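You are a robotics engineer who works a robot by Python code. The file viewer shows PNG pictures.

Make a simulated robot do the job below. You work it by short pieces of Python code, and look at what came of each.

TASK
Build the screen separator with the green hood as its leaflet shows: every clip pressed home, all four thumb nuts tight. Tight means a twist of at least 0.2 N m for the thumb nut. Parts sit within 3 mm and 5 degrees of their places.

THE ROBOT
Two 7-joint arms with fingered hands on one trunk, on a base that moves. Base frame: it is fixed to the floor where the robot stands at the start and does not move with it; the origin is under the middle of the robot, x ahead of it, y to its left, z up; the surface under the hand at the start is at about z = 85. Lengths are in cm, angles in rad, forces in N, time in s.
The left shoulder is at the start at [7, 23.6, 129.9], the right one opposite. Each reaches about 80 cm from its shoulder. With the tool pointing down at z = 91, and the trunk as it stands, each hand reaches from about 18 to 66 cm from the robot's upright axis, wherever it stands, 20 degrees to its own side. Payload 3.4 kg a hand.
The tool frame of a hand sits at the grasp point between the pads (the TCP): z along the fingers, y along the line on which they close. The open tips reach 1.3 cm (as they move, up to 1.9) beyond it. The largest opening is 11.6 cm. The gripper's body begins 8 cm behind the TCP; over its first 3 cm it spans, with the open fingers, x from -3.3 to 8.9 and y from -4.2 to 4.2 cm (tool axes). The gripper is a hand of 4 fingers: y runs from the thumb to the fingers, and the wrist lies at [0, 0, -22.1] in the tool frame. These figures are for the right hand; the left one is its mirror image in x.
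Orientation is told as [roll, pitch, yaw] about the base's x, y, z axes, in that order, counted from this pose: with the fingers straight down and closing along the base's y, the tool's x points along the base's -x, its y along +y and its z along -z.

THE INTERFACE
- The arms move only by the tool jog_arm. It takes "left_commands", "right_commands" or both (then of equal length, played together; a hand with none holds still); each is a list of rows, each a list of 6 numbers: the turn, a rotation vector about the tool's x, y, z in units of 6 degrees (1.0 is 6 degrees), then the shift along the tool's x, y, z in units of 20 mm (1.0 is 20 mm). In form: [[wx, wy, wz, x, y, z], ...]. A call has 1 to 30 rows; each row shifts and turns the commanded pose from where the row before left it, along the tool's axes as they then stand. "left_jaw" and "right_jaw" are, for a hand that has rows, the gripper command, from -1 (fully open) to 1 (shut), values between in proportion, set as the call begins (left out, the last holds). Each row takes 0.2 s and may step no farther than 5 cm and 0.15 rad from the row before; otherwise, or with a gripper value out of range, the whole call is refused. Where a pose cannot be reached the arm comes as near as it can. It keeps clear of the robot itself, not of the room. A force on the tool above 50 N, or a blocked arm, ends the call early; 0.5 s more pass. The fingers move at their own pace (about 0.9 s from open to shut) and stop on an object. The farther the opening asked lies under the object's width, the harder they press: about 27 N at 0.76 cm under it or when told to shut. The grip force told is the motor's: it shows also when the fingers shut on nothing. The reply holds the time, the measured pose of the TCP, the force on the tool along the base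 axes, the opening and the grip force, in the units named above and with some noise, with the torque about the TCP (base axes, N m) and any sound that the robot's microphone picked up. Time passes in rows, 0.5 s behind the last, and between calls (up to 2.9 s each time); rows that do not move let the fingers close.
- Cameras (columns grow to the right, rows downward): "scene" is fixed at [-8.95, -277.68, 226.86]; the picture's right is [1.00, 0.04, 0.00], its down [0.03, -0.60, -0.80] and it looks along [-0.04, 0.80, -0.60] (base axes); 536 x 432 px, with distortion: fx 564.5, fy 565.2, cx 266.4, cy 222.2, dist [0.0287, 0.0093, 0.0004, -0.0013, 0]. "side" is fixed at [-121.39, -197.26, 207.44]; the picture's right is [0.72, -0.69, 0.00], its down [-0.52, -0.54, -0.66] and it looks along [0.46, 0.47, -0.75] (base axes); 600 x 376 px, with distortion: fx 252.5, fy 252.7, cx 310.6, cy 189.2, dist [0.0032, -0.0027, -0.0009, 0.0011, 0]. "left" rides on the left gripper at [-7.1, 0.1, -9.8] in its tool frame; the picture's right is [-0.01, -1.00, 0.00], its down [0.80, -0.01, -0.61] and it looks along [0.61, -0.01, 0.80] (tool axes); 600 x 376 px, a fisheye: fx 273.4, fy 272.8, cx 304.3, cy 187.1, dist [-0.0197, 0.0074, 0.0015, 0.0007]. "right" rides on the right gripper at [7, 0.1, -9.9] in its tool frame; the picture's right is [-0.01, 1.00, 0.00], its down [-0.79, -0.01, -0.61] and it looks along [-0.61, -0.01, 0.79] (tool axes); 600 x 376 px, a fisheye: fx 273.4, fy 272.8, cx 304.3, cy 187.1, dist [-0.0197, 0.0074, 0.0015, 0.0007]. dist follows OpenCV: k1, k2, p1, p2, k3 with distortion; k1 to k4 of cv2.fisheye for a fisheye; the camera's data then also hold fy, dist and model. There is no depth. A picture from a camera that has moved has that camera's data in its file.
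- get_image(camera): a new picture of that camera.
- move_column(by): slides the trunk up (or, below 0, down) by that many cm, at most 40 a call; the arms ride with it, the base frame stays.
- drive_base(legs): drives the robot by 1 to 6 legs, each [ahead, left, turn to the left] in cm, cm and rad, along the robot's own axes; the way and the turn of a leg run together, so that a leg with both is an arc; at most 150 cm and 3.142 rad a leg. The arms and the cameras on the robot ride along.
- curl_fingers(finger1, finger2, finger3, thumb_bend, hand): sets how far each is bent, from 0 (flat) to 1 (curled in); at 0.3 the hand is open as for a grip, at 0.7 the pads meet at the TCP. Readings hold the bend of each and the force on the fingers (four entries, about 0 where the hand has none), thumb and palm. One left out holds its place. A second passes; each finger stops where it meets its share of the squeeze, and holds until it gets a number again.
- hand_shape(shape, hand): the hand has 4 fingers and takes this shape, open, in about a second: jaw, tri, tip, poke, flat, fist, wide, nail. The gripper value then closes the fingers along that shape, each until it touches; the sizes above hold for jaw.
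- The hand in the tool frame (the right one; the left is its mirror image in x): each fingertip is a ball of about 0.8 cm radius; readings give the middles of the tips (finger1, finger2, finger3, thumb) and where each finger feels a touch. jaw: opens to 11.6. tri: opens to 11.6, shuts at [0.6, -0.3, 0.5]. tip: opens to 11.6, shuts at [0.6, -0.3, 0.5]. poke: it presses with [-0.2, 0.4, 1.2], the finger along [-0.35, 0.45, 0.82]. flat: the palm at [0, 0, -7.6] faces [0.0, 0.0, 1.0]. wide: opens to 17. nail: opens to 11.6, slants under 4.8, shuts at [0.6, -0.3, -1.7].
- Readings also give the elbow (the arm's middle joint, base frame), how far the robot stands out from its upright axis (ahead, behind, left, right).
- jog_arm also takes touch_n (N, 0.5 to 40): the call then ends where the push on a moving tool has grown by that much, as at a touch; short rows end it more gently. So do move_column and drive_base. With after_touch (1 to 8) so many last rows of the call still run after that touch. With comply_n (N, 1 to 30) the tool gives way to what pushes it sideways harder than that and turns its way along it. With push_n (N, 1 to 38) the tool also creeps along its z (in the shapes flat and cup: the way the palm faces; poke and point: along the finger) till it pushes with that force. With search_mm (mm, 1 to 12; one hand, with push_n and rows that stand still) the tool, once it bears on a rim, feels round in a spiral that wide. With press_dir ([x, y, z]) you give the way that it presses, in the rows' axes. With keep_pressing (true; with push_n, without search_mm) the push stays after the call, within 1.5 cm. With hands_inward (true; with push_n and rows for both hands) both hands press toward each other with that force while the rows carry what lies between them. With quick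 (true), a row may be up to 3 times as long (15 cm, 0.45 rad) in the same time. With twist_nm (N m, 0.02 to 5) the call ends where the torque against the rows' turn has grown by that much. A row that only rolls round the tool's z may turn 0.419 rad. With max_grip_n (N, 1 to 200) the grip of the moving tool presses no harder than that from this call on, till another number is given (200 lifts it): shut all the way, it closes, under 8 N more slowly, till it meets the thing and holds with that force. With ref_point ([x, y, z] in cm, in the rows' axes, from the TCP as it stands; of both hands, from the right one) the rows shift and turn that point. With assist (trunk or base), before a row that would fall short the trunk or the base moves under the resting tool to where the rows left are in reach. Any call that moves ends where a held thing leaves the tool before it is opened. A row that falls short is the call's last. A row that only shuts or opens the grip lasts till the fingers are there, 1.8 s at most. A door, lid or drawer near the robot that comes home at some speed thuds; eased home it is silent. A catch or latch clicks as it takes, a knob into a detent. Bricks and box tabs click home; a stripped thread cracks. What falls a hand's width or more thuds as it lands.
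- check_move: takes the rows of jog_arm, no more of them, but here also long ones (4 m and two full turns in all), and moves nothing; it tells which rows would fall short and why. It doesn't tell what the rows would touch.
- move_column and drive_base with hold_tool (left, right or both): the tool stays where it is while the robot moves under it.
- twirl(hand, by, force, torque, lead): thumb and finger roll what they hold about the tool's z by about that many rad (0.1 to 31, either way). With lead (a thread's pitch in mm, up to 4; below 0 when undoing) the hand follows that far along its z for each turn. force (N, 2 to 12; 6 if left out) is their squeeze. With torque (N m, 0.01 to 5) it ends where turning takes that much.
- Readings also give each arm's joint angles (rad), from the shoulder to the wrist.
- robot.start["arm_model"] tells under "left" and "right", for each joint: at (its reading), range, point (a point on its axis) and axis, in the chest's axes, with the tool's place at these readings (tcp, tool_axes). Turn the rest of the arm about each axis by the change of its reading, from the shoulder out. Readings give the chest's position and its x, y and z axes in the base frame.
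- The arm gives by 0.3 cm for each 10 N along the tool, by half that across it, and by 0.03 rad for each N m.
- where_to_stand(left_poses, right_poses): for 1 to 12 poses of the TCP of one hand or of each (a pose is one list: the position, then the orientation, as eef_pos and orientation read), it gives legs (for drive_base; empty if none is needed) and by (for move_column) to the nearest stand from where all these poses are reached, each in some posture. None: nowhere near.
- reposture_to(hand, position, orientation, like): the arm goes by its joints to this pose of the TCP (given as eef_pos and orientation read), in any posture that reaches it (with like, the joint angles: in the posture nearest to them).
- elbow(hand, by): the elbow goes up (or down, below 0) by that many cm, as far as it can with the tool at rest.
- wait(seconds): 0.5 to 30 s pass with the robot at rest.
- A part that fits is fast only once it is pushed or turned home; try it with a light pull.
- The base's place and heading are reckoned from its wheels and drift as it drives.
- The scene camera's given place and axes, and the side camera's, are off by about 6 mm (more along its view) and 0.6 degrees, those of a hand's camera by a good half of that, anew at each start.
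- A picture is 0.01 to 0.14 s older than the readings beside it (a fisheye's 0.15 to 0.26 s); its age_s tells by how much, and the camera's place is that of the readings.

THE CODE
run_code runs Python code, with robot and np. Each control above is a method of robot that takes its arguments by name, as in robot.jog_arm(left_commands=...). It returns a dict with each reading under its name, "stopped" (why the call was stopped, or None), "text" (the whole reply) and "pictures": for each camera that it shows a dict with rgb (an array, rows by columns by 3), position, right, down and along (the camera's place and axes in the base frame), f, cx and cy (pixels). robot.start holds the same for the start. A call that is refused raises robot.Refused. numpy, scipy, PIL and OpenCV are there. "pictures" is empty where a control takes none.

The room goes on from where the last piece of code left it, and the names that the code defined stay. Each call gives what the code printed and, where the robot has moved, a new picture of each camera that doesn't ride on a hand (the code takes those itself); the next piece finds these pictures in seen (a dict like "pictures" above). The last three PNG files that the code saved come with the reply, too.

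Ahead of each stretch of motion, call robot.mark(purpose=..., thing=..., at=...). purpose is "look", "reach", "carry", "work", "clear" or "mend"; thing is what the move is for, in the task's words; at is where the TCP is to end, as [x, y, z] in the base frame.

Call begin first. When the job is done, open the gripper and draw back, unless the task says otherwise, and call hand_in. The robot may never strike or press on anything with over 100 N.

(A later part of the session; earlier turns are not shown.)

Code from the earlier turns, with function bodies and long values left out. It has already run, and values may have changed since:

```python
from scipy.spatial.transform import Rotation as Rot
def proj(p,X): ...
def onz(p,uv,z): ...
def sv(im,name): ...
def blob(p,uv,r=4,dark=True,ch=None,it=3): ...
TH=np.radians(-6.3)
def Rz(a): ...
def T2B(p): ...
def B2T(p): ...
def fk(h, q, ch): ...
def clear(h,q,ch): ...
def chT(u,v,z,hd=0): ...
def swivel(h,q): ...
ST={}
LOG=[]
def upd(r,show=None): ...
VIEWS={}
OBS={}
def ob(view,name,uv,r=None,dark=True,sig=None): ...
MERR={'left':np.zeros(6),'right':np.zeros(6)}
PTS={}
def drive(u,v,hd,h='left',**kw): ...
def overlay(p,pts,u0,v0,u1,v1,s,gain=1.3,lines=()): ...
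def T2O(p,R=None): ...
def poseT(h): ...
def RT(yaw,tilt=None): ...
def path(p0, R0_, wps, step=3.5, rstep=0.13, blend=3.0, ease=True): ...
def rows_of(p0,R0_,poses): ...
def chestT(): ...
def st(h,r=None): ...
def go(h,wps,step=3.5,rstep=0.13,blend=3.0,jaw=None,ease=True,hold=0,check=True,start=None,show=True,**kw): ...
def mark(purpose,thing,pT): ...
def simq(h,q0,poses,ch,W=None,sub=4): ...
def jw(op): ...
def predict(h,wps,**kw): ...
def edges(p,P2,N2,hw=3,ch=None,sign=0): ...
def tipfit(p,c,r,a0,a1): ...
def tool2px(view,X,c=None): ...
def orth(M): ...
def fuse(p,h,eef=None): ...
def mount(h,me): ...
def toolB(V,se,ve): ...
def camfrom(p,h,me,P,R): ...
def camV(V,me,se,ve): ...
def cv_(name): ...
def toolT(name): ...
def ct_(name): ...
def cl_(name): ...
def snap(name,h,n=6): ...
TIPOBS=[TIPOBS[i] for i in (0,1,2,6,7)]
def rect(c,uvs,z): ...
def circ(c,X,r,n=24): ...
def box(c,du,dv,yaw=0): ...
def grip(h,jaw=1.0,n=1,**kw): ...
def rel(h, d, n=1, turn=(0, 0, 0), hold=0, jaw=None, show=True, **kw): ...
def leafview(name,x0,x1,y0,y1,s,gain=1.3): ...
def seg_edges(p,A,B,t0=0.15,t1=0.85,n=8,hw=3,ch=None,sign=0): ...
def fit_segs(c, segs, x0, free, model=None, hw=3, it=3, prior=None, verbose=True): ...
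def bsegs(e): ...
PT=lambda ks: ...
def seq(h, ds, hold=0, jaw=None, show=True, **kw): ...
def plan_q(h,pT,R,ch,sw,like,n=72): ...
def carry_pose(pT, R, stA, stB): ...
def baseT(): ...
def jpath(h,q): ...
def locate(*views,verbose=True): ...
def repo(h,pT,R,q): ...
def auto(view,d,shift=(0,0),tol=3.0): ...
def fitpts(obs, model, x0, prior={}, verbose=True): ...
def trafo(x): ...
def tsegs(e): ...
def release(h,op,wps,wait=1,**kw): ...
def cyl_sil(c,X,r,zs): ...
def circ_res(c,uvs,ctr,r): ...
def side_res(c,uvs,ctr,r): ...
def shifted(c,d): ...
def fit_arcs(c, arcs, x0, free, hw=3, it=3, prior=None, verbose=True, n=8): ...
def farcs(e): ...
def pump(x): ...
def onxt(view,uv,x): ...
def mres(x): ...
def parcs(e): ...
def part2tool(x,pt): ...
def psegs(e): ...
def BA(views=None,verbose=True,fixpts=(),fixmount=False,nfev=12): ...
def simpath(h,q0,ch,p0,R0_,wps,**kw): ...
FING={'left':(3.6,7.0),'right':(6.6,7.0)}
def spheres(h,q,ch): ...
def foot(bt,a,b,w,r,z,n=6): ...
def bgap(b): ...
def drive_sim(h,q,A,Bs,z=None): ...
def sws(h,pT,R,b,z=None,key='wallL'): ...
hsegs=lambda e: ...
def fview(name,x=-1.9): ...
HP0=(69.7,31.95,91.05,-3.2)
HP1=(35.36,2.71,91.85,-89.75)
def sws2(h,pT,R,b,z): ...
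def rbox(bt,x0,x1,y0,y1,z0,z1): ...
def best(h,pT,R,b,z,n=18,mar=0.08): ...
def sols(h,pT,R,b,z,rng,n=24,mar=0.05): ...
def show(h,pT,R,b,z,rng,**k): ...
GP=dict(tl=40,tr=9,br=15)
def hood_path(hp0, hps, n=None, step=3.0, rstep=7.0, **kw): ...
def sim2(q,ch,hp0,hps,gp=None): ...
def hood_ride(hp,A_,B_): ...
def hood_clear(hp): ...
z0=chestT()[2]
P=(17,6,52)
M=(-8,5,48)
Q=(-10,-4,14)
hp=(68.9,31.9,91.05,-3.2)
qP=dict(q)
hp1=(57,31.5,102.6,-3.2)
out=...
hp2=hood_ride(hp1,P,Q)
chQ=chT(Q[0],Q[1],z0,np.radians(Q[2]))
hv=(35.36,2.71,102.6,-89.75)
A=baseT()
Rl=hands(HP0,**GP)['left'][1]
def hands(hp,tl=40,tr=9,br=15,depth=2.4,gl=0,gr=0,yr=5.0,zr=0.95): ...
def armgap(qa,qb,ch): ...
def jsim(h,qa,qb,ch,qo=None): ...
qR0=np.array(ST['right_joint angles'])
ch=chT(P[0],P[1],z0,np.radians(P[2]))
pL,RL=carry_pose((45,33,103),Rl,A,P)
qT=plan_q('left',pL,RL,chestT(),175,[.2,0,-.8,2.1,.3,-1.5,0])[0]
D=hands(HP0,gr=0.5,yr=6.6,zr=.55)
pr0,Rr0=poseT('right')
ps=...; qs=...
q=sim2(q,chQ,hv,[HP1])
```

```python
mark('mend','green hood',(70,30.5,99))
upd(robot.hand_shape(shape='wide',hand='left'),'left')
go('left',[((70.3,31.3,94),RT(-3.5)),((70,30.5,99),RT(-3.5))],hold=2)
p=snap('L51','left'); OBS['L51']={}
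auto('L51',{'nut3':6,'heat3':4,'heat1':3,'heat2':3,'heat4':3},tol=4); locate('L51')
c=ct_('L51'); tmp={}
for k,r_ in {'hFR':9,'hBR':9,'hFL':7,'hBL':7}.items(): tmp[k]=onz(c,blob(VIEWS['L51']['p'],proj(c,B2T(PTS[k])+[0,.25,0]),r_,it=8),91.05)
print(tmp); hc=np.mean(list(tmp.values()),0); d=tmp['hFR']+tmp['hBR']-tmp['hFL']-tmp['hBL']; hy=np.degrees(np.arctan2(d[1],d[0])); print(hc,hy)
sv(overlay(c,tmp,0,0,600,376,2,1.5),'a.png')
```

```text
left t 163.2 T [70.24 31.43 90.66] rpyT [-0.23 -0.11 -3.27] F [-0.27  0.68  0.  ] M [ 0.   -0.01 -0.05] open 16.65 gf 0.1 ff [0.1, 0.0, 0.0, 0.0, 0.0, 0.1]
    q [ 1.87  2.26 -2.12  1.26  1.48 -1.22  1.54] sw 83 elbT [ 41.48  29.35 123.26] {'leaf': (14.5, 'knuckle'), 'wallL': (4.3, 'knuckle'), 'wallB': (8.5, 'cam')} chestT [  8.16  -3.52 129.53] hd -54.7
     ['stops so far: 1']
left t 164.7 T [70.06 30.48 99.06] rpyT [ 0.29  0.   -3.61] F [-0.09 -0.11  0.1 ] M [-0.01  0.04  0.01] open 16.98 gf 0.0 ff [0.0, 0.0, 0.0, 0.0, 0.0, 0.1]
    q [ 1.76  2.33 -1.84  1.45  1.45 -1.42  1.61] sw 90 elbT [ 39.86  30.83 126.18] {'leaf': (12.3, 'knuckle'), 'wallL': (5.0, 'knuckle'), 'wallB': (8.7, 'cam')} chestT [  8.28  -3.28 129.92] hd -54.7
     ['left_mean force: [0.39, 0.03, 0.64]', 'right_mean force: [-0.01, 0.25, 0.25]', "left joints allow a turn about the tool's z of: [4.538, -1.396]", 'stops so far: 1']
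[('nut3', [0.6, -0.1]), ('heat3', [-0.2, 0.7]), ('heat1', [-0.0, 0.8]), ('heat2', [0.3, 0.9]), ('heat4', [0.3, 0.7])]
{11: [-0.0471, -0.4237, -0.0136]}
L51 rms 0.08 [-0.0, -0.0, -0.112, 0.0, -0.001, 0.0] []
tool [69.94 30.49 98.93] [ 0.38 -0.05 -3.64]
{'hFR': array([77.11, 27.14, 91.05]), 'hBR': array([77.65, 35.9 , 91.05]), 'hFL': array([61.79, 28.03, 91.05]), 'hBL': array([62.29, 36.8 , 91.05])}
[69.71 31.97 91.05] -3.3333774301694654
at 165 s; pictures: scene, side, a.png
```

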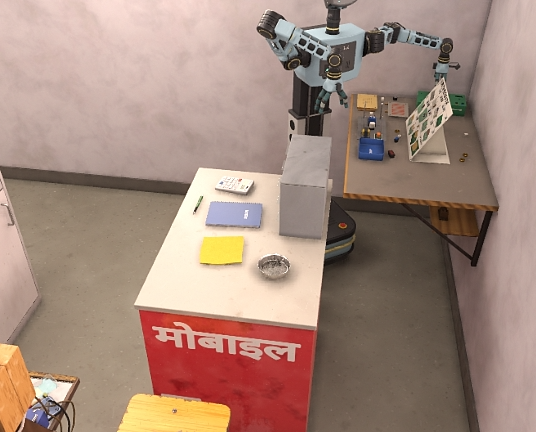

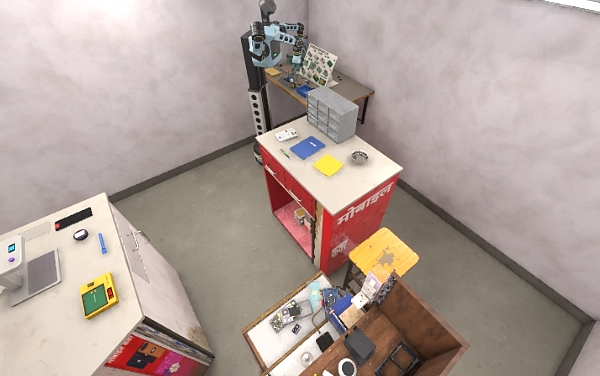

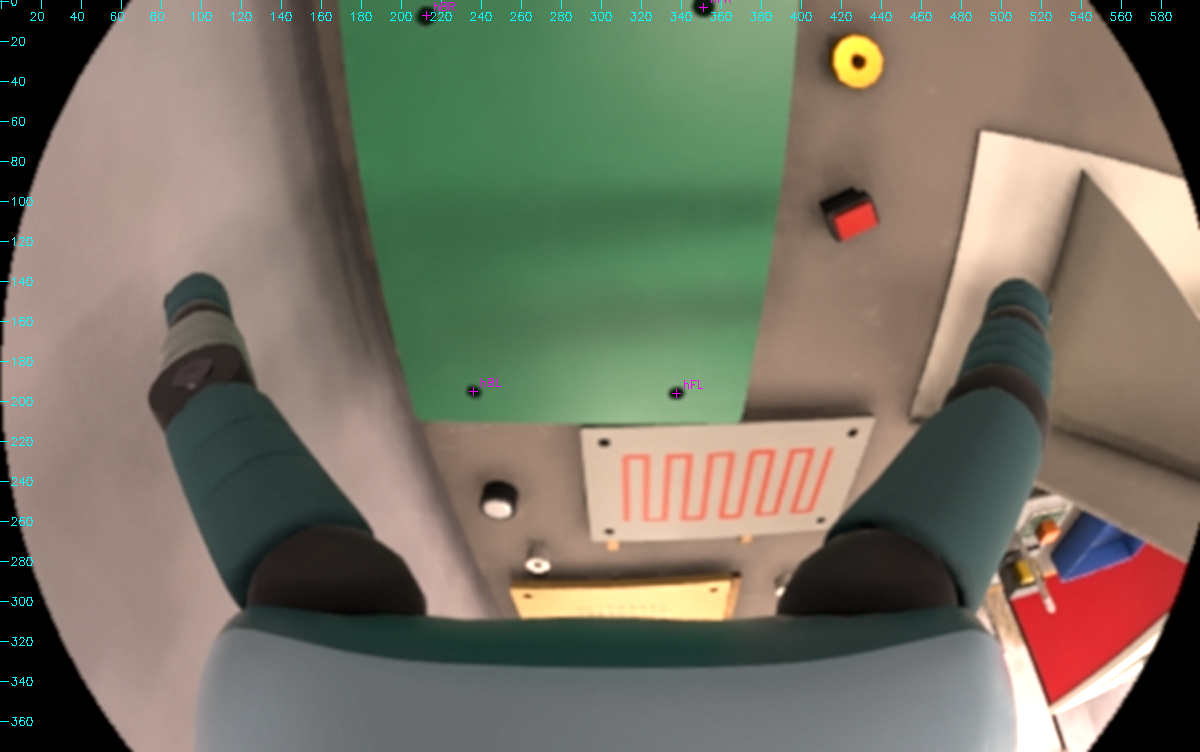

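```python
for k in tmp: PTS['g'+k[1:]]=T2B(tmp[k])
HP0=(69.71,31.97,91.05,-3.33); P=(16.5,6,52)
def go2(L,R_,jl=None,jr=None,hold=0,check=True,sl=None,sr=None,**kw):
    # L,R_: lists of poses (table frame), equal length
    a={}
    for h,ps,j,s in (('left',L,jl,sl),('right',R_,jr,sr)):
        if ps is None: continue
        p0_,R0=s or poseT(h); a[h+'_commands']=rows_of(p0_,R0,ps)+[[0]*6]*hold
    if check:
        c=robot.check_move(**a)
        if 'every row is in reach' not in c['text'] or 'short' in c['text']: print(c['text']); raise RuntimeError('unreachable')
    if jl is not None: a['left_jaw']=float(jl)
    if jr is not None: a['right_jaw']=float(jr)
    r=upd(robot.jog_arm(**a,**kw)); st('left'); st('right',r); return r
wps=[((62.5,23.5,111),RT(-15)),((60.3,6,112.5),RT(-35)),((58,-7,112.5),RT(-55)),((53,-14,112.5),RT(-65))]
FING['left']=(3.8,6.8); predict('left',wps)
L=path(*poseT('left'),wps); n=len(L); pr0,Rr0=poseT('right'); w=np.ones(n); w[0]=w[-1]=.5; ss=np.cumsum(w)/w.sum()
R_=[(pr0,Rz(np.radians(215*s))@Rr0) for s in ss]; print(n)
mark('mend','green hood',(53,-14,112.5))
go2(L,R_,jl=1-2*6/17)
```

```text
pred q [ 1.61  1.48 -1.44  2.31  1.69 -1.69  2.22] sw 93 {'leaf': (3.6, 'tip'), 'wallL': (4.2, 'elbow'), 'wallB': (9.5, 'cam')}
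17
left t 169.6 T [ 53.05 -14.01 112.63] rpyT [ -0.    -0.17 -64.78] F [ 0.   0.  -0.1] M [-0.02  0.03  0.  ] open 5.94 gf 0.0 ff [0.0, 0.0, 0.0, 0.0, 0.0, 0.0]
    q [ 1.56  1.5  -1.37  2.31  1.7  -1.71  2.22] sw 93 elbT [ 56.12  16.4  130.26] {'leaf': (10.0, 'tip'), 'wallL': (20.1, 'elbow'), 'wallB': (27.3, 'elbow')} chestT [  8.22  -3.61 129.79] hd -54.6
right t 169.6 T [ 14.61 -43.79 116.96] rpyT [  0.06   0.06 160.16] F [ 0.46  0.45 -0.4 ] M [ 0.01 -0.02  0.  ] open 11.56 gf 0.1 ff [0.0, 0.1, 0.0, 0.0, 0.0, 0.1]
    q [-0.85  2.19  1.13  2.2  -1.15  1.48 -1.04] sw 72 elbT [-16.   -46.46 140.92] {'leaf': (47.0, 'tip'), 'wallL': (59.7, 'upper'), 'wallB': (64.6, 'cam')} chestT [  8.22  -3.61 129.79] hd -54.6
     ["left joints allow a turn about the tool's z of: [5.061, -0.698]", "right joints allow a turn about the tool's z of: [4.363, -1.92]", 'stops so far: 1']
at 170 s; pictures: scene, side
```

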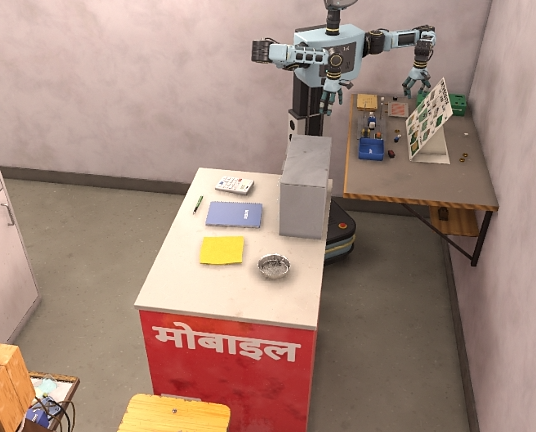

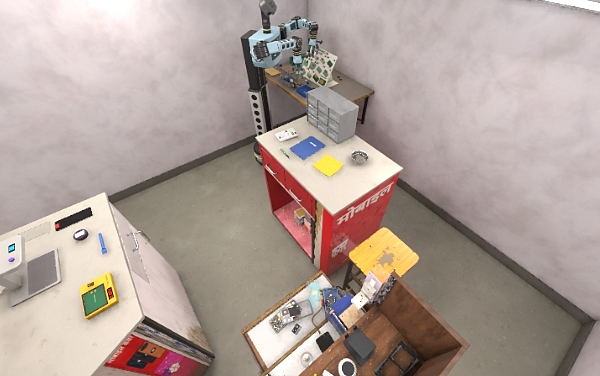

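```python
STUDS={'BL':(39.74,10.44),'FL':(30.92,10.40),'FR':(30.98,-5.02),'BR':(39.80,-4.97)}
_clear0=globals().get('_clear0',clear)
def clear(h,q,ch):
    res=_clear0(h,q,ch); sp=[s for s in spheres(h,q,ch)]; P_=B2T(np.array([s[0] for s in sp])); r=np.array([s[1] for s in sp])
    d=np.min([np.hypot(np.hypot(P_[:,0]-a,P_[:,1]-b),np.maximum(0,P_[:,2]-95.6)) for a,b in STUDS.values()],0)-r-.25; i=d.argmin(); res['stud']=(round(float(d[i]),1),sp[i][2]); return res
A=baseT(); z0=chestT()[2]; Rl=hands(HP0)['left'][1]; qR1=np.array(ST['right_joint angles']); qL=np.array(ST['left_joint angles'])
for land,sw in [((45,33,103),175),((47,33,104),175),((48,32,105),165),((48,32,105),155)]:
    pL,RL=carry_pose(land,Rl,A,P); qT,s=plan_q('left',pL,RL,chestT(),sw,[.2,0,-.8,2.1,.3,-1.5,0]); print(land,pL,qT,s,'elbow',B2T(fk('left',qT,chestT())[2][3]))
    jsim('left',qL,qT,chestT(),qR1); drive_sim('left',qT,A,[P])
drive_sim('right',qR1,A,[P])
```

```text
(45, 33, 103) [ 25.89 -38.74 103.  ] [ 0.11  0.02 -0.67  2.19  0.26 -1.57 -0.18] 175.0 elbow [ 33.4   -0.26 102.83]
    {'leaf': (8.2, 'elbow'), 'wallL': (20.1, 'elbow'), 'wallB': (25.1, 'elbow'), 'stud': (2.2, 'elbow')} (6.8, 'knuckle', 'tip') [[53.0, -14.0, 113.0], [52.0, -18.0, 110.0], [49.0, -22.0, 107.0], [44.0, -27.0, 105.0], [39.0, -30.0, 103.0], [34.0, -34.0, 103.0], [30.0, -36.0, 103.0], [27.0, -38.0, 103.0], [26.0, -39.0, 103.0]]
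  drive gap [np.float64(2.2), np.float64(6.3), np.float64(10.3), np.float64(10.7), np.float64(9.3), np.float64(9.5), np.float64(11.5), np.float64(14.8)] {'leaf': (5.2, 'tip'), 'wallL': (4.9, 'wrist'), 'wallB': (30.8, 'tip'), 'stud': (1.0, 'elbow')}
(47, 33, 104) [ 25.31 -40.65 104.  ] [ 0.17 -0.03 -0.68  2.13  0.25 -1.59 -0.16] 175.0 elbow [ 33.19  -2.56 103.34]
    {'leaf': (8.4, 'elbow'), 'wallL': (20.1, 'elbow'), 'wallB': (25.1, 'elbow'), 'stud': (1.7, 'elbow')} (5.4, 'knuckle', 'tip') [[53.0, -14.0, 113.0], [52.0, -18.0, 110.0], [49.0, -23.0, 108.0], [45.0, -28.0, 105.0], [39.0, -32.0, 104.0], [34.0, -35.0, 104.0], [30.0, -37.0, 104.0], [27.0, -39.0, 104.0], [25.0, -41.0, 104.0]]
  drive gap [np.float64(2.2), np.float64(6.3), np.float64(10.3), np.float64(10.7), np.float64(9.3), np.float64(9.5), np.float64(11.5), np.float64(14.8)] {'leaf': (4.2, 'tip'), 'wallL': (4.9, 'wrist'), 'wallB': (29.0, 'tip'), 'stud': (1.3, 'elbow')}
(48, 32, 105) [ 24.07 -41.33 105.  ] [ 0.31  0.05 -0.79  2.11  0.33 -1.57  0.01] 165.00000000000003 elbow [ 36.84  -4.29 104.39]
    {'leaf': (8.4, 'elbow'), 'wallL': (20.1, 'elbow'), 'wallB': (25.0, 'elbow'), 'stud': (2.6, 'elbow')} (3.7, 'knuckle', 'tip') [[53.0, -14.0, 113.0], [52.0, -18.0, 110.0], [50.0, -23.0, 108.0], [46.0, -27.0, 106.0], [41.0, -31.0, 104.0], [36.0, -35.0, 103.0], [31.0, -37.0, 104.0], [27.0, -40.0, 104.0], [24.0, -41.0, 105.0]]
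  drive gap [np.float64(2.2), np.float64(6.3), np.float64(10.3), np.float64(10.7), np.float64(9.3), np.float64(9.5), np.float64(11.5), np.float64(14.8)] {'leaf': (4.4, 'tip'), 'wallL': (2.9, 'elbow'), 'wallB': (28.7, 'tip'), 'stud': (2.4, 'elbow')}
(48, 32, 105) [ 24.07 -41.33 105.  ] [ 0.43  0.16 -0.87  2.11  0.43 -1.52  0.14] 154.99999999999997 elbow [ 40.67  -4.89 105.77]
    {'leaf': (8.5, 'elbow'), 'wallL': (20.1, 'elbow'), 'wallB': (25.0, 'elbow'), 'stud': (3.5, 'elbow')} (3.7, 'knuckle', 'tip') [[53.0, -14.0, 113.0], [52.0, -18.0, 111.0], [50.0, -22.0, 108.0], [47.0, -27.0, 106.0], [42.0, -31.0, 104.0], [37.0, -34.0, 103.0], [32.0, -37.0, 103.0], [28.0, -39.0, 104.0], [24.0, -41.0, 105.0]]
  drive gap [np.float64(2.2), np.float64(6.3), np.float64(10.3), np.float64(10.7), np.float64(9.3), np.float64(9.5), np.float64(11.5), np.float64(14.8)] {'leaf': (4.4, 'tip'), 'wallL': (-1.0, 'elbow'), 'wallB': (28.7, 'tip'), 'stud': (3.4, 'elbow')}
  drive gap [np.float64(2.2), np.float64(6.3), np.float64(10.3), np.float64(10.7), np.float64(9.3), np.float64(9.5), np.float64(11.5), np.float64(14.8)] {'leaf': (8.2, 'tip'), 'wallL': (8.2, 'cam'), 'wallB': (19.2, 'elbow'), 'stud': (22.7, 'tip')}
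at 170 s; pictures: none, as the robot has not moved
```

```python
for P_,z_,br in [((16.5,7,52),133.3,15),((16.3,7,54),133.3,18),((16.3,7.5,54),133.3,18)]:
    print(P_,z_,br); gp=dict(tl=40,tr=9,br=br); ch=chT(P_[0],P_[1],z_,np.radians(P_[2])); D=hands(HP0,gr=.5,yr=6.6,zr=.55,**gp); Dl=hands(HP0,gl=.5,**gp)
    try:
        q={'left':plan_q('left',*Dl['left'],ch,175,[.4,-.3,-.7,1.3,.2,-1.1,-.2])[0],'right':plan_q('right',*D['right'],ch,78,[1.28,.7,-1.7,.75,-1.16,1.06,-2.3])[0]}
    except Exception as e: print('none'); continue
    for h in q: print('   ',h,q[h],round(swivel(h,q[h])),clear(h,q[h],ch))
    q['right']=simq('right',q['right'],[(T2B(p),Rz(TH)@R) for p,R in (D['right'],hands(hp,**gp)['right'])],ch)[-1]
    q=sim2(q,ch,hp,[(68,31.7,94.5,-3.2),hp1],gp); hp2=hood_ride(hp1,P_,Q); chQ=chT(Q[0],Q[1],z_,np.radians(Q[2])); q=sim2(q,chQ,hp2,[hv],gp); q=sim2(q,chQ,hv,[HP1],gp)
```

```text
(16.5, 7, 52) 133.3 15
    left [ 0.39 -0.28 -0.77  1.15  0.2  -0.93 -0.2 ] 175 {'leaf': (12.1, 'cam'), 'wallL': (5.4, 'wrist'), 'wallB': (24.7, 'tip'), 'stud': (16.9, 'cam')}
    right [ 1.16  0.63 -1.61  0.55 -1.18  1.06 -2.43] 80 {'leaf': (3.6, 'fore'), 'wallL': (4.0, 'cam'), 'wallB': (0.8, 'knuckle'), 'stud': (29.9, 'upper')}
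   l [0.16, -0.02, -0.76, 2.0, 0.2, -1.44, -0.13] sw 174 {'leaf': (12.6, 'cam'), 'wallL': (5.5, 'wrist'), 'wallB': (25.1, 'tip'), 'stud': (16.7, 'cam')} margin 0.13 j2 err 0.4
   r [1.43, 1.08, -1.7, 1.61, -1.45, 1.07, -1.72] sw 83 {'leaf': (4.8, 'fore'), 'wallL': (4.2, 'cam'), 'wallB': (0.8, 'knuckle'), 'stud': (30.0, 'knuckle')} margin 0.63 j7 err 0.2
   l [0.6, 0.22, -0.45, 1.46, 1.14, -1.71, -1.2] sw 155 {'leaf': (21.0, 'tip'), 'wallL': (7.2, 'elbow'), 'wallB': (49.8, 'hand'), 'stud': (4.1, 'tip')} margin 0.29 j6 err 0.4
   r [1.41, 1.02, -1.76, 2.2, -2.09, 1.18, -0.06] sw 87 {'leaf': (10.1, 'tip'), 'wallL': (46.3, 'knuckle'), 'wallB': (36.5, 'cam'), 'stud': (5.5, 'tip')} margin 0.31 j4 err 0.2
   l [0.53, 0.19, -0.5, 1.2, 1.08, -1.51, -1.44] sw 154 {'leaf': (16.1, 'tip'), 'wallL': (7.3, 'elbow'), 'wallB': (49.8, 'hand'), 'stud': (2.6, 'tip')} margin 0.32 j6 err 0.4
   r [1.21, 0.9, -1.87, 1.99, -2.34, 0.98, 0.01] sw 85 {'leaf': (16.6, 'tip'), 'wallL': (46.3, 'knuckle'), 'wallB': (46.7, 'cam'), 'stud': (-0.5, 'knuckle')} margin 0.33 j4 err 0.2
(16.3, 7, 54) 133.3 18
    left [ 0.41 -0.32 -0.78  1.08  0.21 -0.91 -0.21] 175 {'leaf': (12.1, 'cam'), 'wallL': (5.4, 'wrist'), 'wallB': (24.7, 'tip'), 'stud': (16.9, 'cam')}
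    right [ 1.12  0.76 -1.56  0.7  -1.17  1.   -2.42] 80 {'leaf': (3.6, 'fore'), 'wallL': (4.8, 'cam'), 'wallB': (0.8, 'knuckle'), 'stud': (30.0, 'upper')}
   l [0.18, -0.05, -0.79, 1.96, 0.21, -1.43, -0.14] sw 174 {'leaf': (12.7, 'cam'), 'wallL': (5.5, 'wrist'), 'wallB': (25.1, 'tip'), 'stud': (16.7, 'cam')} margin 0.09 j2 err 0.4
   r [1.37, 1.19, -1.64, 1.68, -1.47, 1.03, -1.74] sw 84 {'leaf': (4.7, 'fore'), 'wallL': (5.0, 'cam'), 'wallB': (0.8, 'knuckle'), 'stud': (29.8, 'knuckle')} margin 0.63 j7 err 0.2
   l [0.6, 0.22, -0.45, 1.46, 1.14, -1.71, -1.21] sw 155 {'leaf': (21.0, 'tip'), 'wallL': (7.2, 'elbow'), 'wallB': (49.8, 'hand'), 'stud': (4.2, 'tip')} margin 0.29 j6 err 0.4
   r [1.33, 1.03, -1.7, 2.24, -2.19, 1.21, -0.03] sw 90 {'leaf': (10.6, 'tip'), 'wallL': (46.2, 'knuckle'), 'wallB': (37.4, 'cam'), 'stud': (5.4, 'tip')} margin 0.27 j4 err 0.2
   l [0.53, 0.18, -0.5, 1.2, 1.08, -1.51, -1.44] sw 155 {'leaf': (16.1, 'tip'), 'wallL': (7.3, 'elbow'), 'wallB': (49.8, 'hand'), 'stud': (2.5, 'tip')} margin 0.32 j6 err 0.4
   r [1.13, 0.92, -1.81, 2.02, -2.45, 1.02, 0.04] sw 88 {'leaf': (16.6, 'tip'), 'wallL': (46.2, 'knuckle'), 'wallB': (47.5, 'cam'), 'stud': (-0.8, 'knuckle')} margin 0.30 j4 err 0.2
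(16.3, 7.5, 54) 133.3 18
    left [ 0.41 -0.32 -0.79  1.09  0.21 -0.91 -0.2 ] 175 {'leaf': (12.1, 'cam'), 'wallL': (5.4, 'wrist'), 'wallB': (24.7, 'tip'), 'stud': (16.9, 'cam')}
    right [ 1.12  0.79 -1.56  0.73 -1.18  1.   -2.41] 80 {'leaf': (3.7, 'fore'), 'wallL': (4.8, 'cam'), 'wallB': (0.8, 'knuckle'), 'stud': (30.1, 'upper')}
   l [0.17, -0.05, -0.8, 1.97, 0.2, -1.43, -0.13] sw 174 {'leaf': (12.7, 'cam'), 'wallL': (5.5, 'wrist'), 'wallB': (25.1, 'tip'), 'stud': (16.7, 'cam')} margin 0.09 j2 err 0.4
   r [1.35, 1.2, -1.63, 1.69, -1.48, 1.03, -1.74] sw 84 {'leaf': (4.8, 'fore'), 'wallL': (5.0, 'cam'), 'wallB': (0.9, 'knuckle'), 'stud': (29.8, 'knuckle')} margin 0.64 j7 err 0.2
   l [0.6, 0.22, -0.45, 1.46, 1.14, -1.71, -1.2] sw 155 {'leaf': (21.0, 'tip'), 'wallL': (7.2, 'elbow'), 'wallB': (49.8, 'hand'), 'stud': (4.1, 'tip')} margin 0.30 j6 err 0.4
   r [1.31, 1.03, -1.68, 2.24, -2.2, 1.22, -0.03] sw 90 {'leaf': (10.8, 'tip'), 'wallL': (46.2, 'knuckle'), 'wallB': (37.7, 'cam'), 'stud': (5.4, 'tip')} margin 0.27 j4 err 0.2
   l [0.53, 0.19, -0.5, 1.2, 1.08, -1.51, -1.44] sw 154 {'leaf': (16.1, 'tip'), 'wallL': (7.3, 'elbow'), 'wallB': (49.8, 'hand'), 'stud': (2.5, 'tip')} margin 0.32 j6 err 0.4
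   r [1.12, 0.92, -1.8, 2.02, -2.45, 1.02, 0.04] sw 88 {'leaf': (16.6, 'tip'), 'wallL': (46.2, 'knuckle'), 'wallB': (47.5, 'cam'), 'stud': (-0.8, 'knuckle')} margin 0.30 j4 err 0.2
at 170 s; pictures: none, as the robot has not moved
```

```python
def hands(hp,tl=40,tr=9,br=15,depth=2.4,gl=0,gr=0,yr=5.0,zr=0.95,lat=0.9):
    Rh=Rz(np.radians(hp[3])); O=np.array(hp[:3],float); Ry=lambda a:Rot.from_rotvec([0,np.radians(a),0]).as_matrix(); Rx=lambda a:Rot.from_rotvec([np.radians(a),0,0]).as_matrix()
    Rl=Ry(-tl)@RT(-90); pl=np.array([-9.5-0.78-gl,lat*.7,-depth])-Rl@[0,-3.8,1.05]
    Rr=Rx(br)@Ry(tr)@RT(-90); pr=np.array([16.55+0.78+gr,lat,-depth])-Rr@[0,yr,zr]
    return {'left':(O+Rh@pl,Rh@Rl),'right':(O+Rh@pr,Rh@Rr)}
P=(16.3,7.3,53.5)
mark('reach','green hood',hands(HP0)['left'][0])
upd(robot.move_column(by=3.5),'left')
A=baseT(); qR1=np.array(ST['right_joint angles']); qL=np.array(ST['left_joint angles'])
pL,RL=carry_pose((46.5,33,105),Rl,A,P); qT,s=plan_q('left',pL,RL,chestT(),172,[.2,0,-.8,2.1,.3,-1.5,0]); print(pL,qT,s)
jsim('left',qL,qT,chestT(),qR1); drive_sim('left',qT,A,[P]); drive_sim('right',qR1,A,[P])
```

```text
left t 170.5 T [ 52.88 -13.99 116.04] rpyT [  0.    -0.11 -64.78] F [-0.13 -0.72  0.6 ] M [ 0.   -0.04 -0.01] open 5.94 gf 0.1 ff [0.0, 0.0, 0.0, 0.1, 0.0, 0.1]
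    q [ 1.55  1.5  -1.38  2.31  1.69 -1.7   2.22] sw 93 elbT [ 56.48  16.32 133.87] {'leaf': (11.7, 'tip'), 'wallL': (20.1, 'elbow'), 'wallB': (27.3, 'elbow'), 'stud': (22.5, 'tip')} chestT [  8.22  -3.6  133.39] hd -54.6
     ['stops so far: 1']
[ 23.2 -40.4 105. ] [ 0.18  0.05 -0.78  2.09  0.27 -1.48 -0.09] 170.0
    {'leaf': (10.1, 'elbow'), 'wallL': (20.1, 'elbow'), 'wallB': (25.1, 'elbow'), 'stud': (5.7, 'elbow')} (5.6, 'knuckle', 'tip') [[53.0, -14.0, 116.0], [52.0, -18.0, 113.0], [49.0, -23.0, 110.0], [45.0, -27.0, 108.0], [40.0, -31.0, 106.0], [35.0, -34.0, 105.0], [30.0, -37.0, 104.0], [26.0, -39.0, 105.0], [23.0, -40.0, 105.0]]
  drive gap [np.float64(2.2), np.float64(6.6), np.float64(10.7), np.float64(11.2), np.float64(9.9), np.float64(10.4), np.float64(12.6), np.float64(16.1)] {'leaf': (5.4, 'tip'), 'wallL': (4.5, 'elbow'), 'wallB': (29.7, 'tip'), 'stud': (5.3, 'elbow')}
  drive gap [np.float64(2.2), np.float64(6.6), np.float64(10.7), np.float64(11.2), np.float64(9.9), np.float64(10.4), np.float64(12.6), np.float64(16.1)] {'leaf': (10.4, 'tip'), 'wallL': (5.9, 'cam'), 'wallB': (19.0, 'elbow'), 'stud': (25.6, 'tip')}
at 170 s; pictures: scene, side
```

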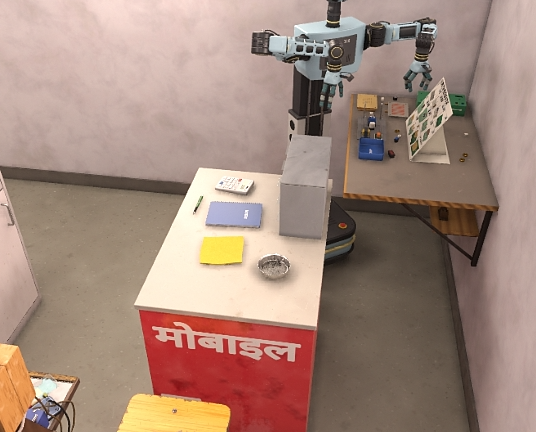

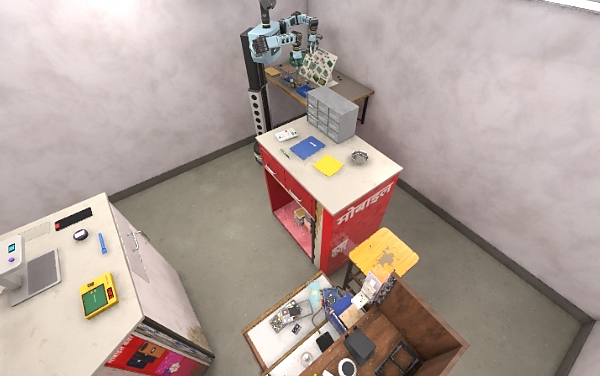

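```python
repo('left',pL,RL,qT)
qT=np.array(ST['left_joint angles']); A=baseT(); out=drive_sim('left',qT,A,[P]); drive_sim('right',np.array(ST['right_joint angles']),A,[P]); print(np.round(out,1).tolist())
snap('R52','right'); snap('L52','left')
sv(overlay(cv_('R52'),PTS,0,0,600,376,2,1.3),'a.png')
```

```text
left t 173.8 T [ 23.3  -40.38 104.99] rpyT [ 40.05   0.17 158.56] F [-0.05 -0.51  0.5 ] M [-0.04  0.01 -0.02] open 5.92 gf 0.1 ff [0.0, 0.0, 0.0, 0.0, 0.1, 0.0]
    q [ 0.19  0.07 -0.79  2.11  0.27 -1.49 -0.07] sw 169 elbT [ 35.3   -1.59 106.72] {'leaf': (20.4, 'elbow'), 'wallL': (32.4, 'upper'), 'wallB': (48.3, 'elbow'), 'stud': (5.7, 'elbow')} chestT [  8.1   -3.63 133.26] hd -54.6
     ['stops so far: 1']
  drive gap [np.float64(2.2), np.float64(6.6), np.float64(10.7), np.float64(11.2), np.float64(9.9), np.float64(10.4), np.float64(12.6), np.float64(16.1)] {'leaf': (5.8, 'tip'), 'wallL': (4.2, 'elbow'), 'wallB': (30.1, 'tip'), 'stud': (5.3, 'elbow')}
  drive gap [np.float64(2.2), np.float64(6.6), np.float64(10.7), np.float64(11.2), np.float64(9.9), np.float64(10.4), np.float64(12.6), np.float64(16.1)] {'leaf': (10.4, 'tip'), 'wallL': (5.9, 'cam'), 'wallB': (19.1, 'elbow'), 'stud': (25.6, 'tip')}
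[[8.2, -3.7, -54.6], [10.4, -3.4, -39.2], [12.5, -2.5, -23.7], [14.3, -1.1, -8.3], [15.7, 0.7, 7.2], [16.5, 2.8, 22.6], [16.7, 5.1, 38.1], [16.3, 7.3, 53.5]]
at 174 s; pictures: scene, side, a.png
```

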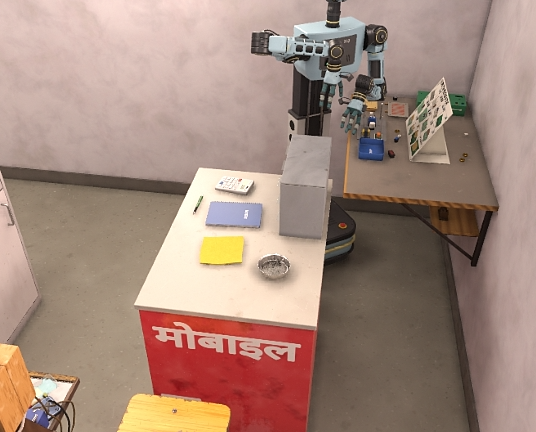

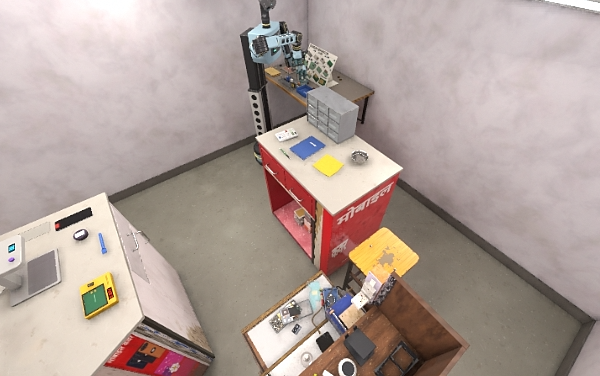

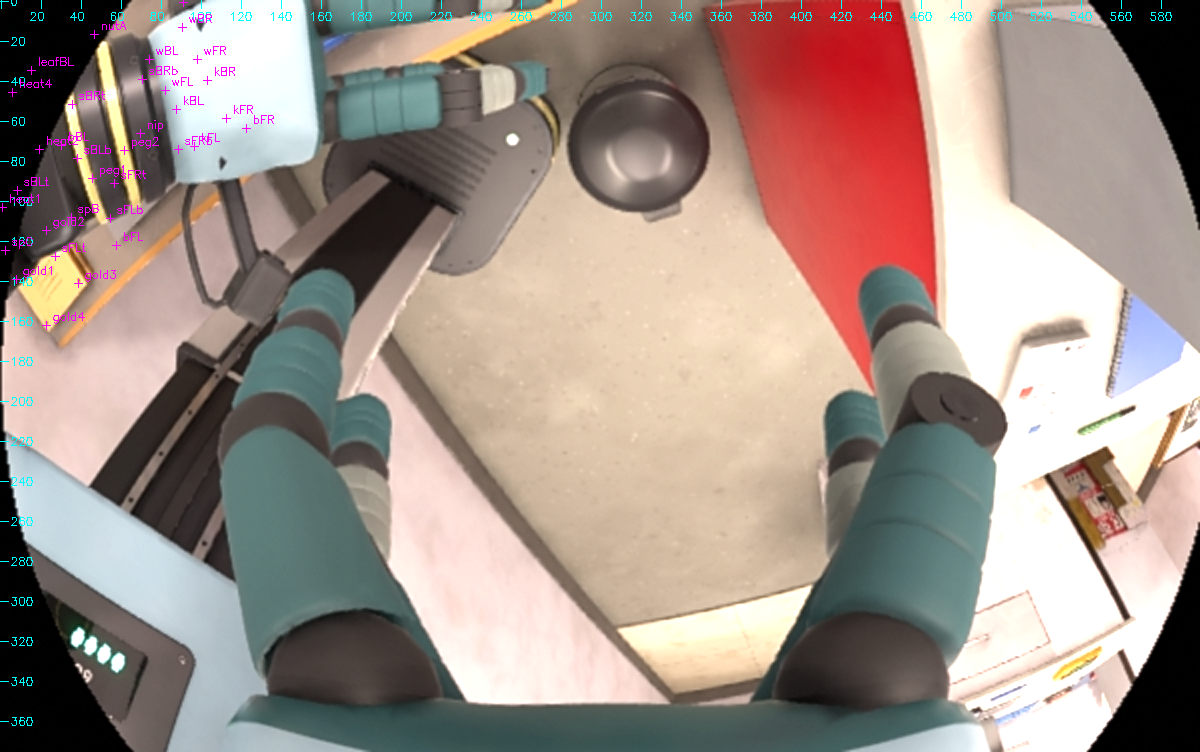

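```python
drive(*P); st('right')
snap('L53','left'); snap('R53','right'); print(baseT())
keys=[k for k in PTS if k[:4] in('heat','gold') or k[:2] in('sp','nu','le','fo') or k[0] in 'gbs']
sv(overlay(cv_('L53'),{k:PTS[k] for k in keys},0,0,600,376,2,1.3),'a.png'); sv(overlay(cv_('R53'),{k:PTS[k] for k in keys},0,0,600,376,2,1.3),'b.png')
```

```text
leg [ 9.34 12.91  1.89]
left t 179.1 T [ 47.52  32.74 105.12] rpyT [ 39.99   0.11 -94.8 ] F [-0.13  0.29 -0.1 ] M [-0.02  0.01  0.04] open 5.92 gf 0.0 ff [0.0, 0.0, 0.0, 0.0, 0.0, 0.0]
    q [ 0.19  0.07 -0.79  2.11  0.27 -1.49 -0.07] sw 169 elbT [  6.37  33.17 106.66] {'leaf': (22.6, 'tip'), 'wallL': (3.5, 'elbow'), 'wallB': (38.7, 'tip'), 'stud': (19.9, 'cam')} chestT [ 16.53   7.73 133.25] hd 52.0
     ['stops so far: 1', 'cut short: leg 1']
odo [17.07, 6.03, 0.812] stance 12
right t 179.1 T [ 53.11  25.37 120.48] rpyT [  0.06   0.   -93.2 ] F [-0.13 -0.72 -0.5 ] M [ 0.01 -0.02 -0.04] open 11.56 gf 0.0 ff [0.1, 0.1, 0.0, 0.0, 0.0, 0.0]
    q [-0.85  2.19  1.13  2.2  -1.15  1.48 -1.04] sw 72 elbT [ 64.23  -2.84 143.91] {'leaf': (17.2, 'tip'), 'wallL': (6.4, 'cam'), 'wallB': (19.1, 'elbow'), 'stud': (27.9, 'tip')} chestT [ 16.53   7.73 133.25] hd 52.0
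(np.float64(16.354373526963396), np.float64(7.759210010617935), np.float64(52.04450563563845))
at 179 s; pictures: scene, side, a.png, b.png
```

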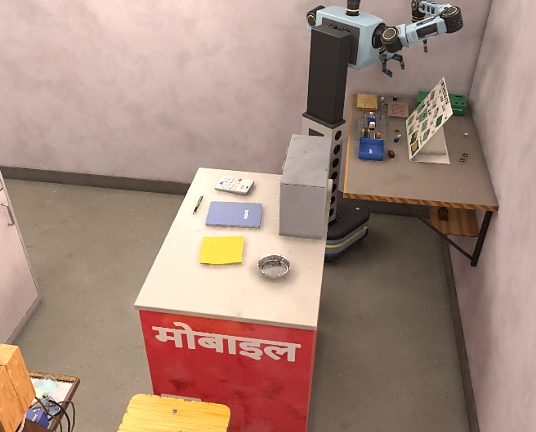

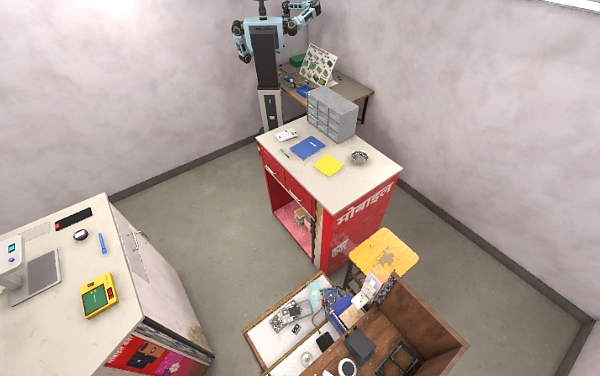

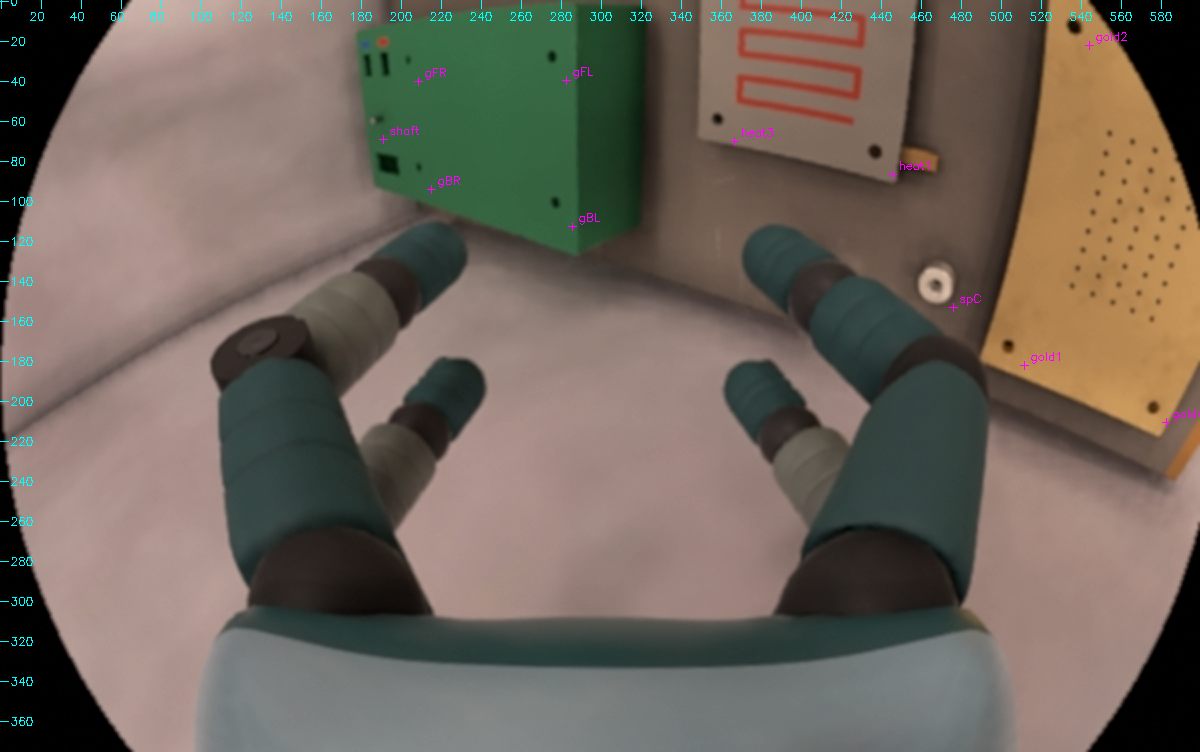

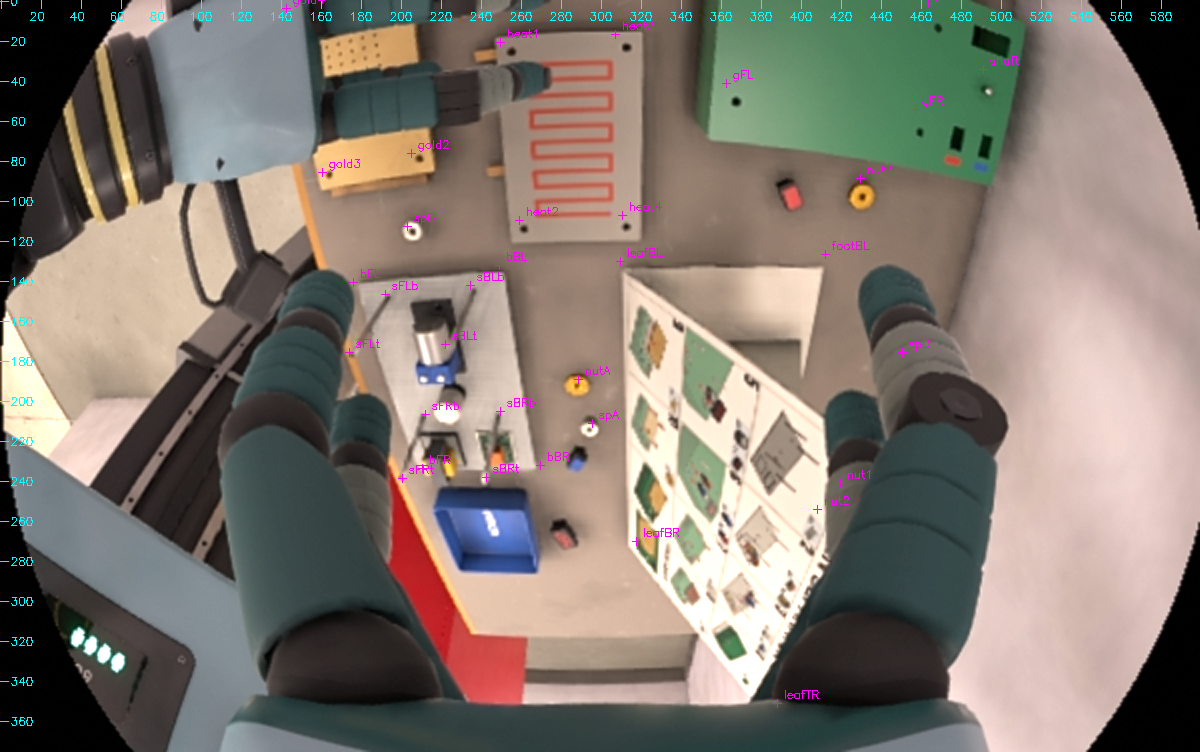

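```python
print([L for L in LOG[-1].keys()]); print({k:v for k,v in LOG[-1].items() if 'cut' in k or 'stop' in k})
OBS['L53']={}; OBS['R53']={}
for k,uv,r_ in [('gFL',(275.5,28),5),('gBL',(277,101),4),('gFR',(203.5,30),3),('gBR',(208.7,83.5),3),('heat3',(358,59),5),('heat1',(437,75.5),6),('gold2',(537,13),6),('gold1',(503.5,173),5),('gold4',(576,203.5),5),('spC',(467.5,142.5),4.5)]: ob('L53',k,uv,r_)
for k,uv,r_ in [('gFL',(367.5,50.5),4),('gFR',(459.5,66),3.5),('gBR',(468.5,14),3.5),('heat1',(255.5,25.5),4),('heat3',(313,23.5),4),('heat2',(261.5,114.5),3.5),('heat4',(313,113),3.5),('gold2',(209.5,79),3.5),('gold3',(164,87),3),('nut3',(430.5,98),3),('nutA',(288,192.5),2.5),('spA',(294.5,214.5),2.2),('spB',(206,115.5),2.5)]: ob('R53',k,uv,r_)
locate('L53'); print(baseT(),MERR['right'])
print([t[0] for t in TIPOBS],TIPOBS[0]); 
c=cl_('R53'); p=VIEWS['R53']['p']; print(VIEWS['R53']['tips'],proj(c,VIEWS['R53']['tips']))
sv(overlay(cv_('R53'),{k:PTS[k] for k in keys},120,0,520,300,3,1.3),'b.png')
```

```text
['stopped', 'text', 'time', 'left_eef_pos', 'left_orientation', 'left_force', 'left_moment', 'left_opening', 'left_gripper_force', 'left_shape', 'left_bend', 'left_finger forces', 'left_fingertips', 'left_joint angles', 'left_elbow', 'right_eef_pos', 'right_orientation', 'right_force', 'right_moment', 'right_opening', 'right_gripper_force', 'right_shape', 'right_bend', 'right_finger forces', 'right_fingertips', 'right_joint angles', 'right_elbow', 'trunk travel left (down, up)', 'robot x, y, heading', 'stands out', 'chest position', 'chest axes', 'stops so far', 'cut short']
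{'stopped': None, 'stops so far': 1, 'cut short': 'leg 1'}
{12: [-0.1072, 0.3528, 0.0148]}
L53 rms 0.22 [-0.0, 0.004, -0.083, 0.0, 0.003, 0.0] []
tool [ 46.45  33.64 104.99] [ 39.88   0.12 -93.17]
(np.float64(16.110953009797228), np.float64(7.8572603588414065), np.float64(53.67444503185667)) [-0.06 -0.48  0.18 -0.   -0.01 -0.  ]
['left', 'left', 'left', 'left', 'left', 'left', 'left'] ('left', array([-1.92,  3.12,  0.34]), array([231.81, 127.34]))
[[ 1.89  6.63  0.59]
 [-1.96  6.58  0.55]
 [-1.87 -6.65  0.55]
 [ 1.94 -6.57  0.56]] [[446.84 145.94]
 [426.44 209.14]
 [179.49 209.84]
 [160.09 147.63]]
at 179 s; pictures: b.png
```

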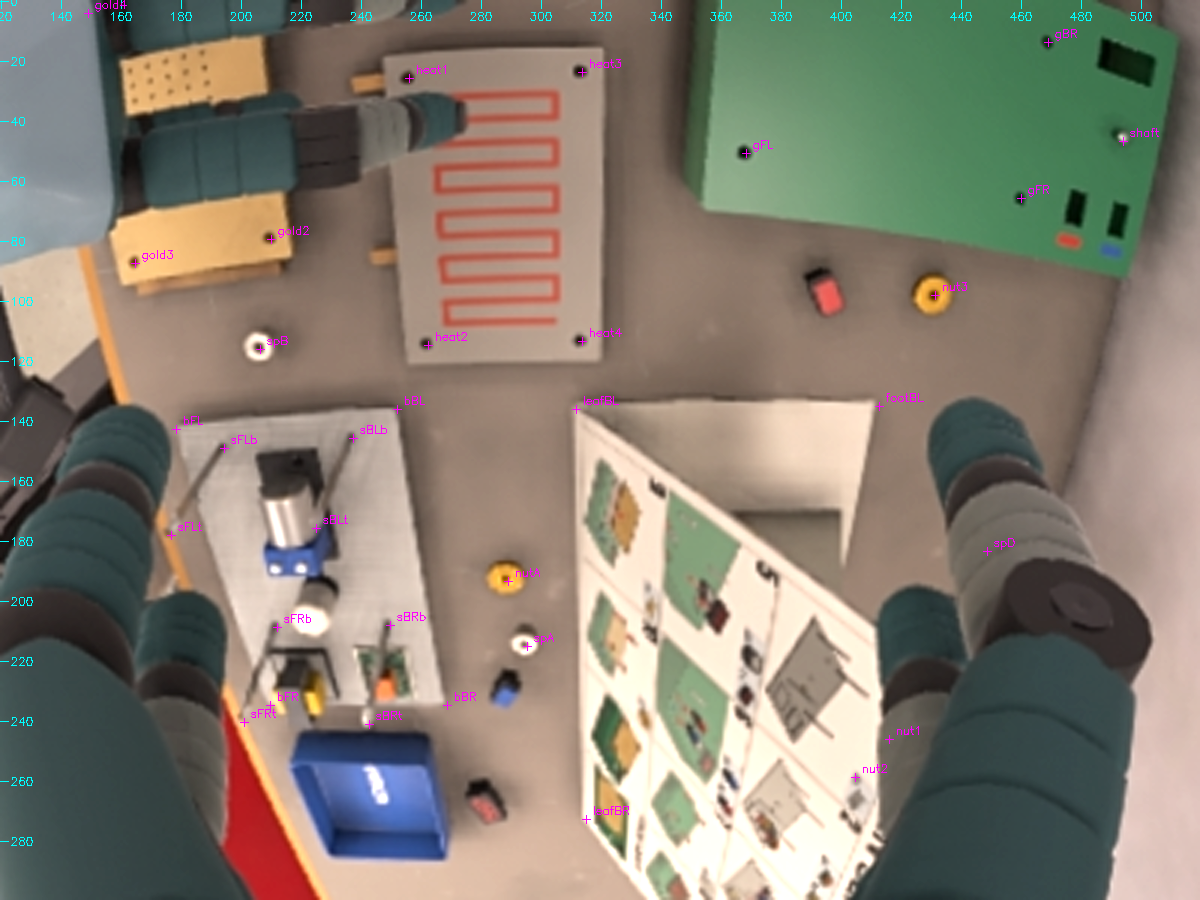

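```python
print([l for l in LOG[-1]['text'].split('\n') if 'cut' in l])
p=VIEWS['R53']['p']; tips=VIEWS['R53']['tips']; nom=np.array([[1.9,6.6,.55],[-1.9,6.6,.55],[-1.9,-6.6,.55],[1.9,-6.6,.55]]); c=cl_('R53')
for t,n_,r_,(a0,a1) in zip(tips,nom,(17,13.5,13.5,17),[(-170,-30),(-170,-80),(-110,0),(-150,0)]):
    uv,ang,rms=tipfit(p,proj(c,t),r_,a0,a1); print(t,proj(c,t),uv,'r %.2f'%(np.sin(ang)*np.linalg.norm(t-c['position'])),'rms %.2f'%rms)
    if rms<0.5: TIPOBS.append(('right',(t+n_)/2,uv))
print(VIEWS['R0']['p']['cx'],VIEWS['L0']['p']['cx'])
```

```text
['cut short: leg 1']
[1.89 6.63 0.59] [446.84 145.94] [445.07 149.72] r 0.81 rms 0.36
[-1.96  6.58  0.55] [426.44 209.14] [425.31 208.94] r 0.76 rms 0.09
[-1.87 -6.65  0.55] [179.49 209.84] [181.34 210.49] r 0.75 rms 0.12
[ 1.94 -6.57  0.56] [160.09 147.63] [157.71 152.52] r 0.92 rms 0.96
304.3 304.3
at 179 s; pictures: none, as the robot has not moved
```

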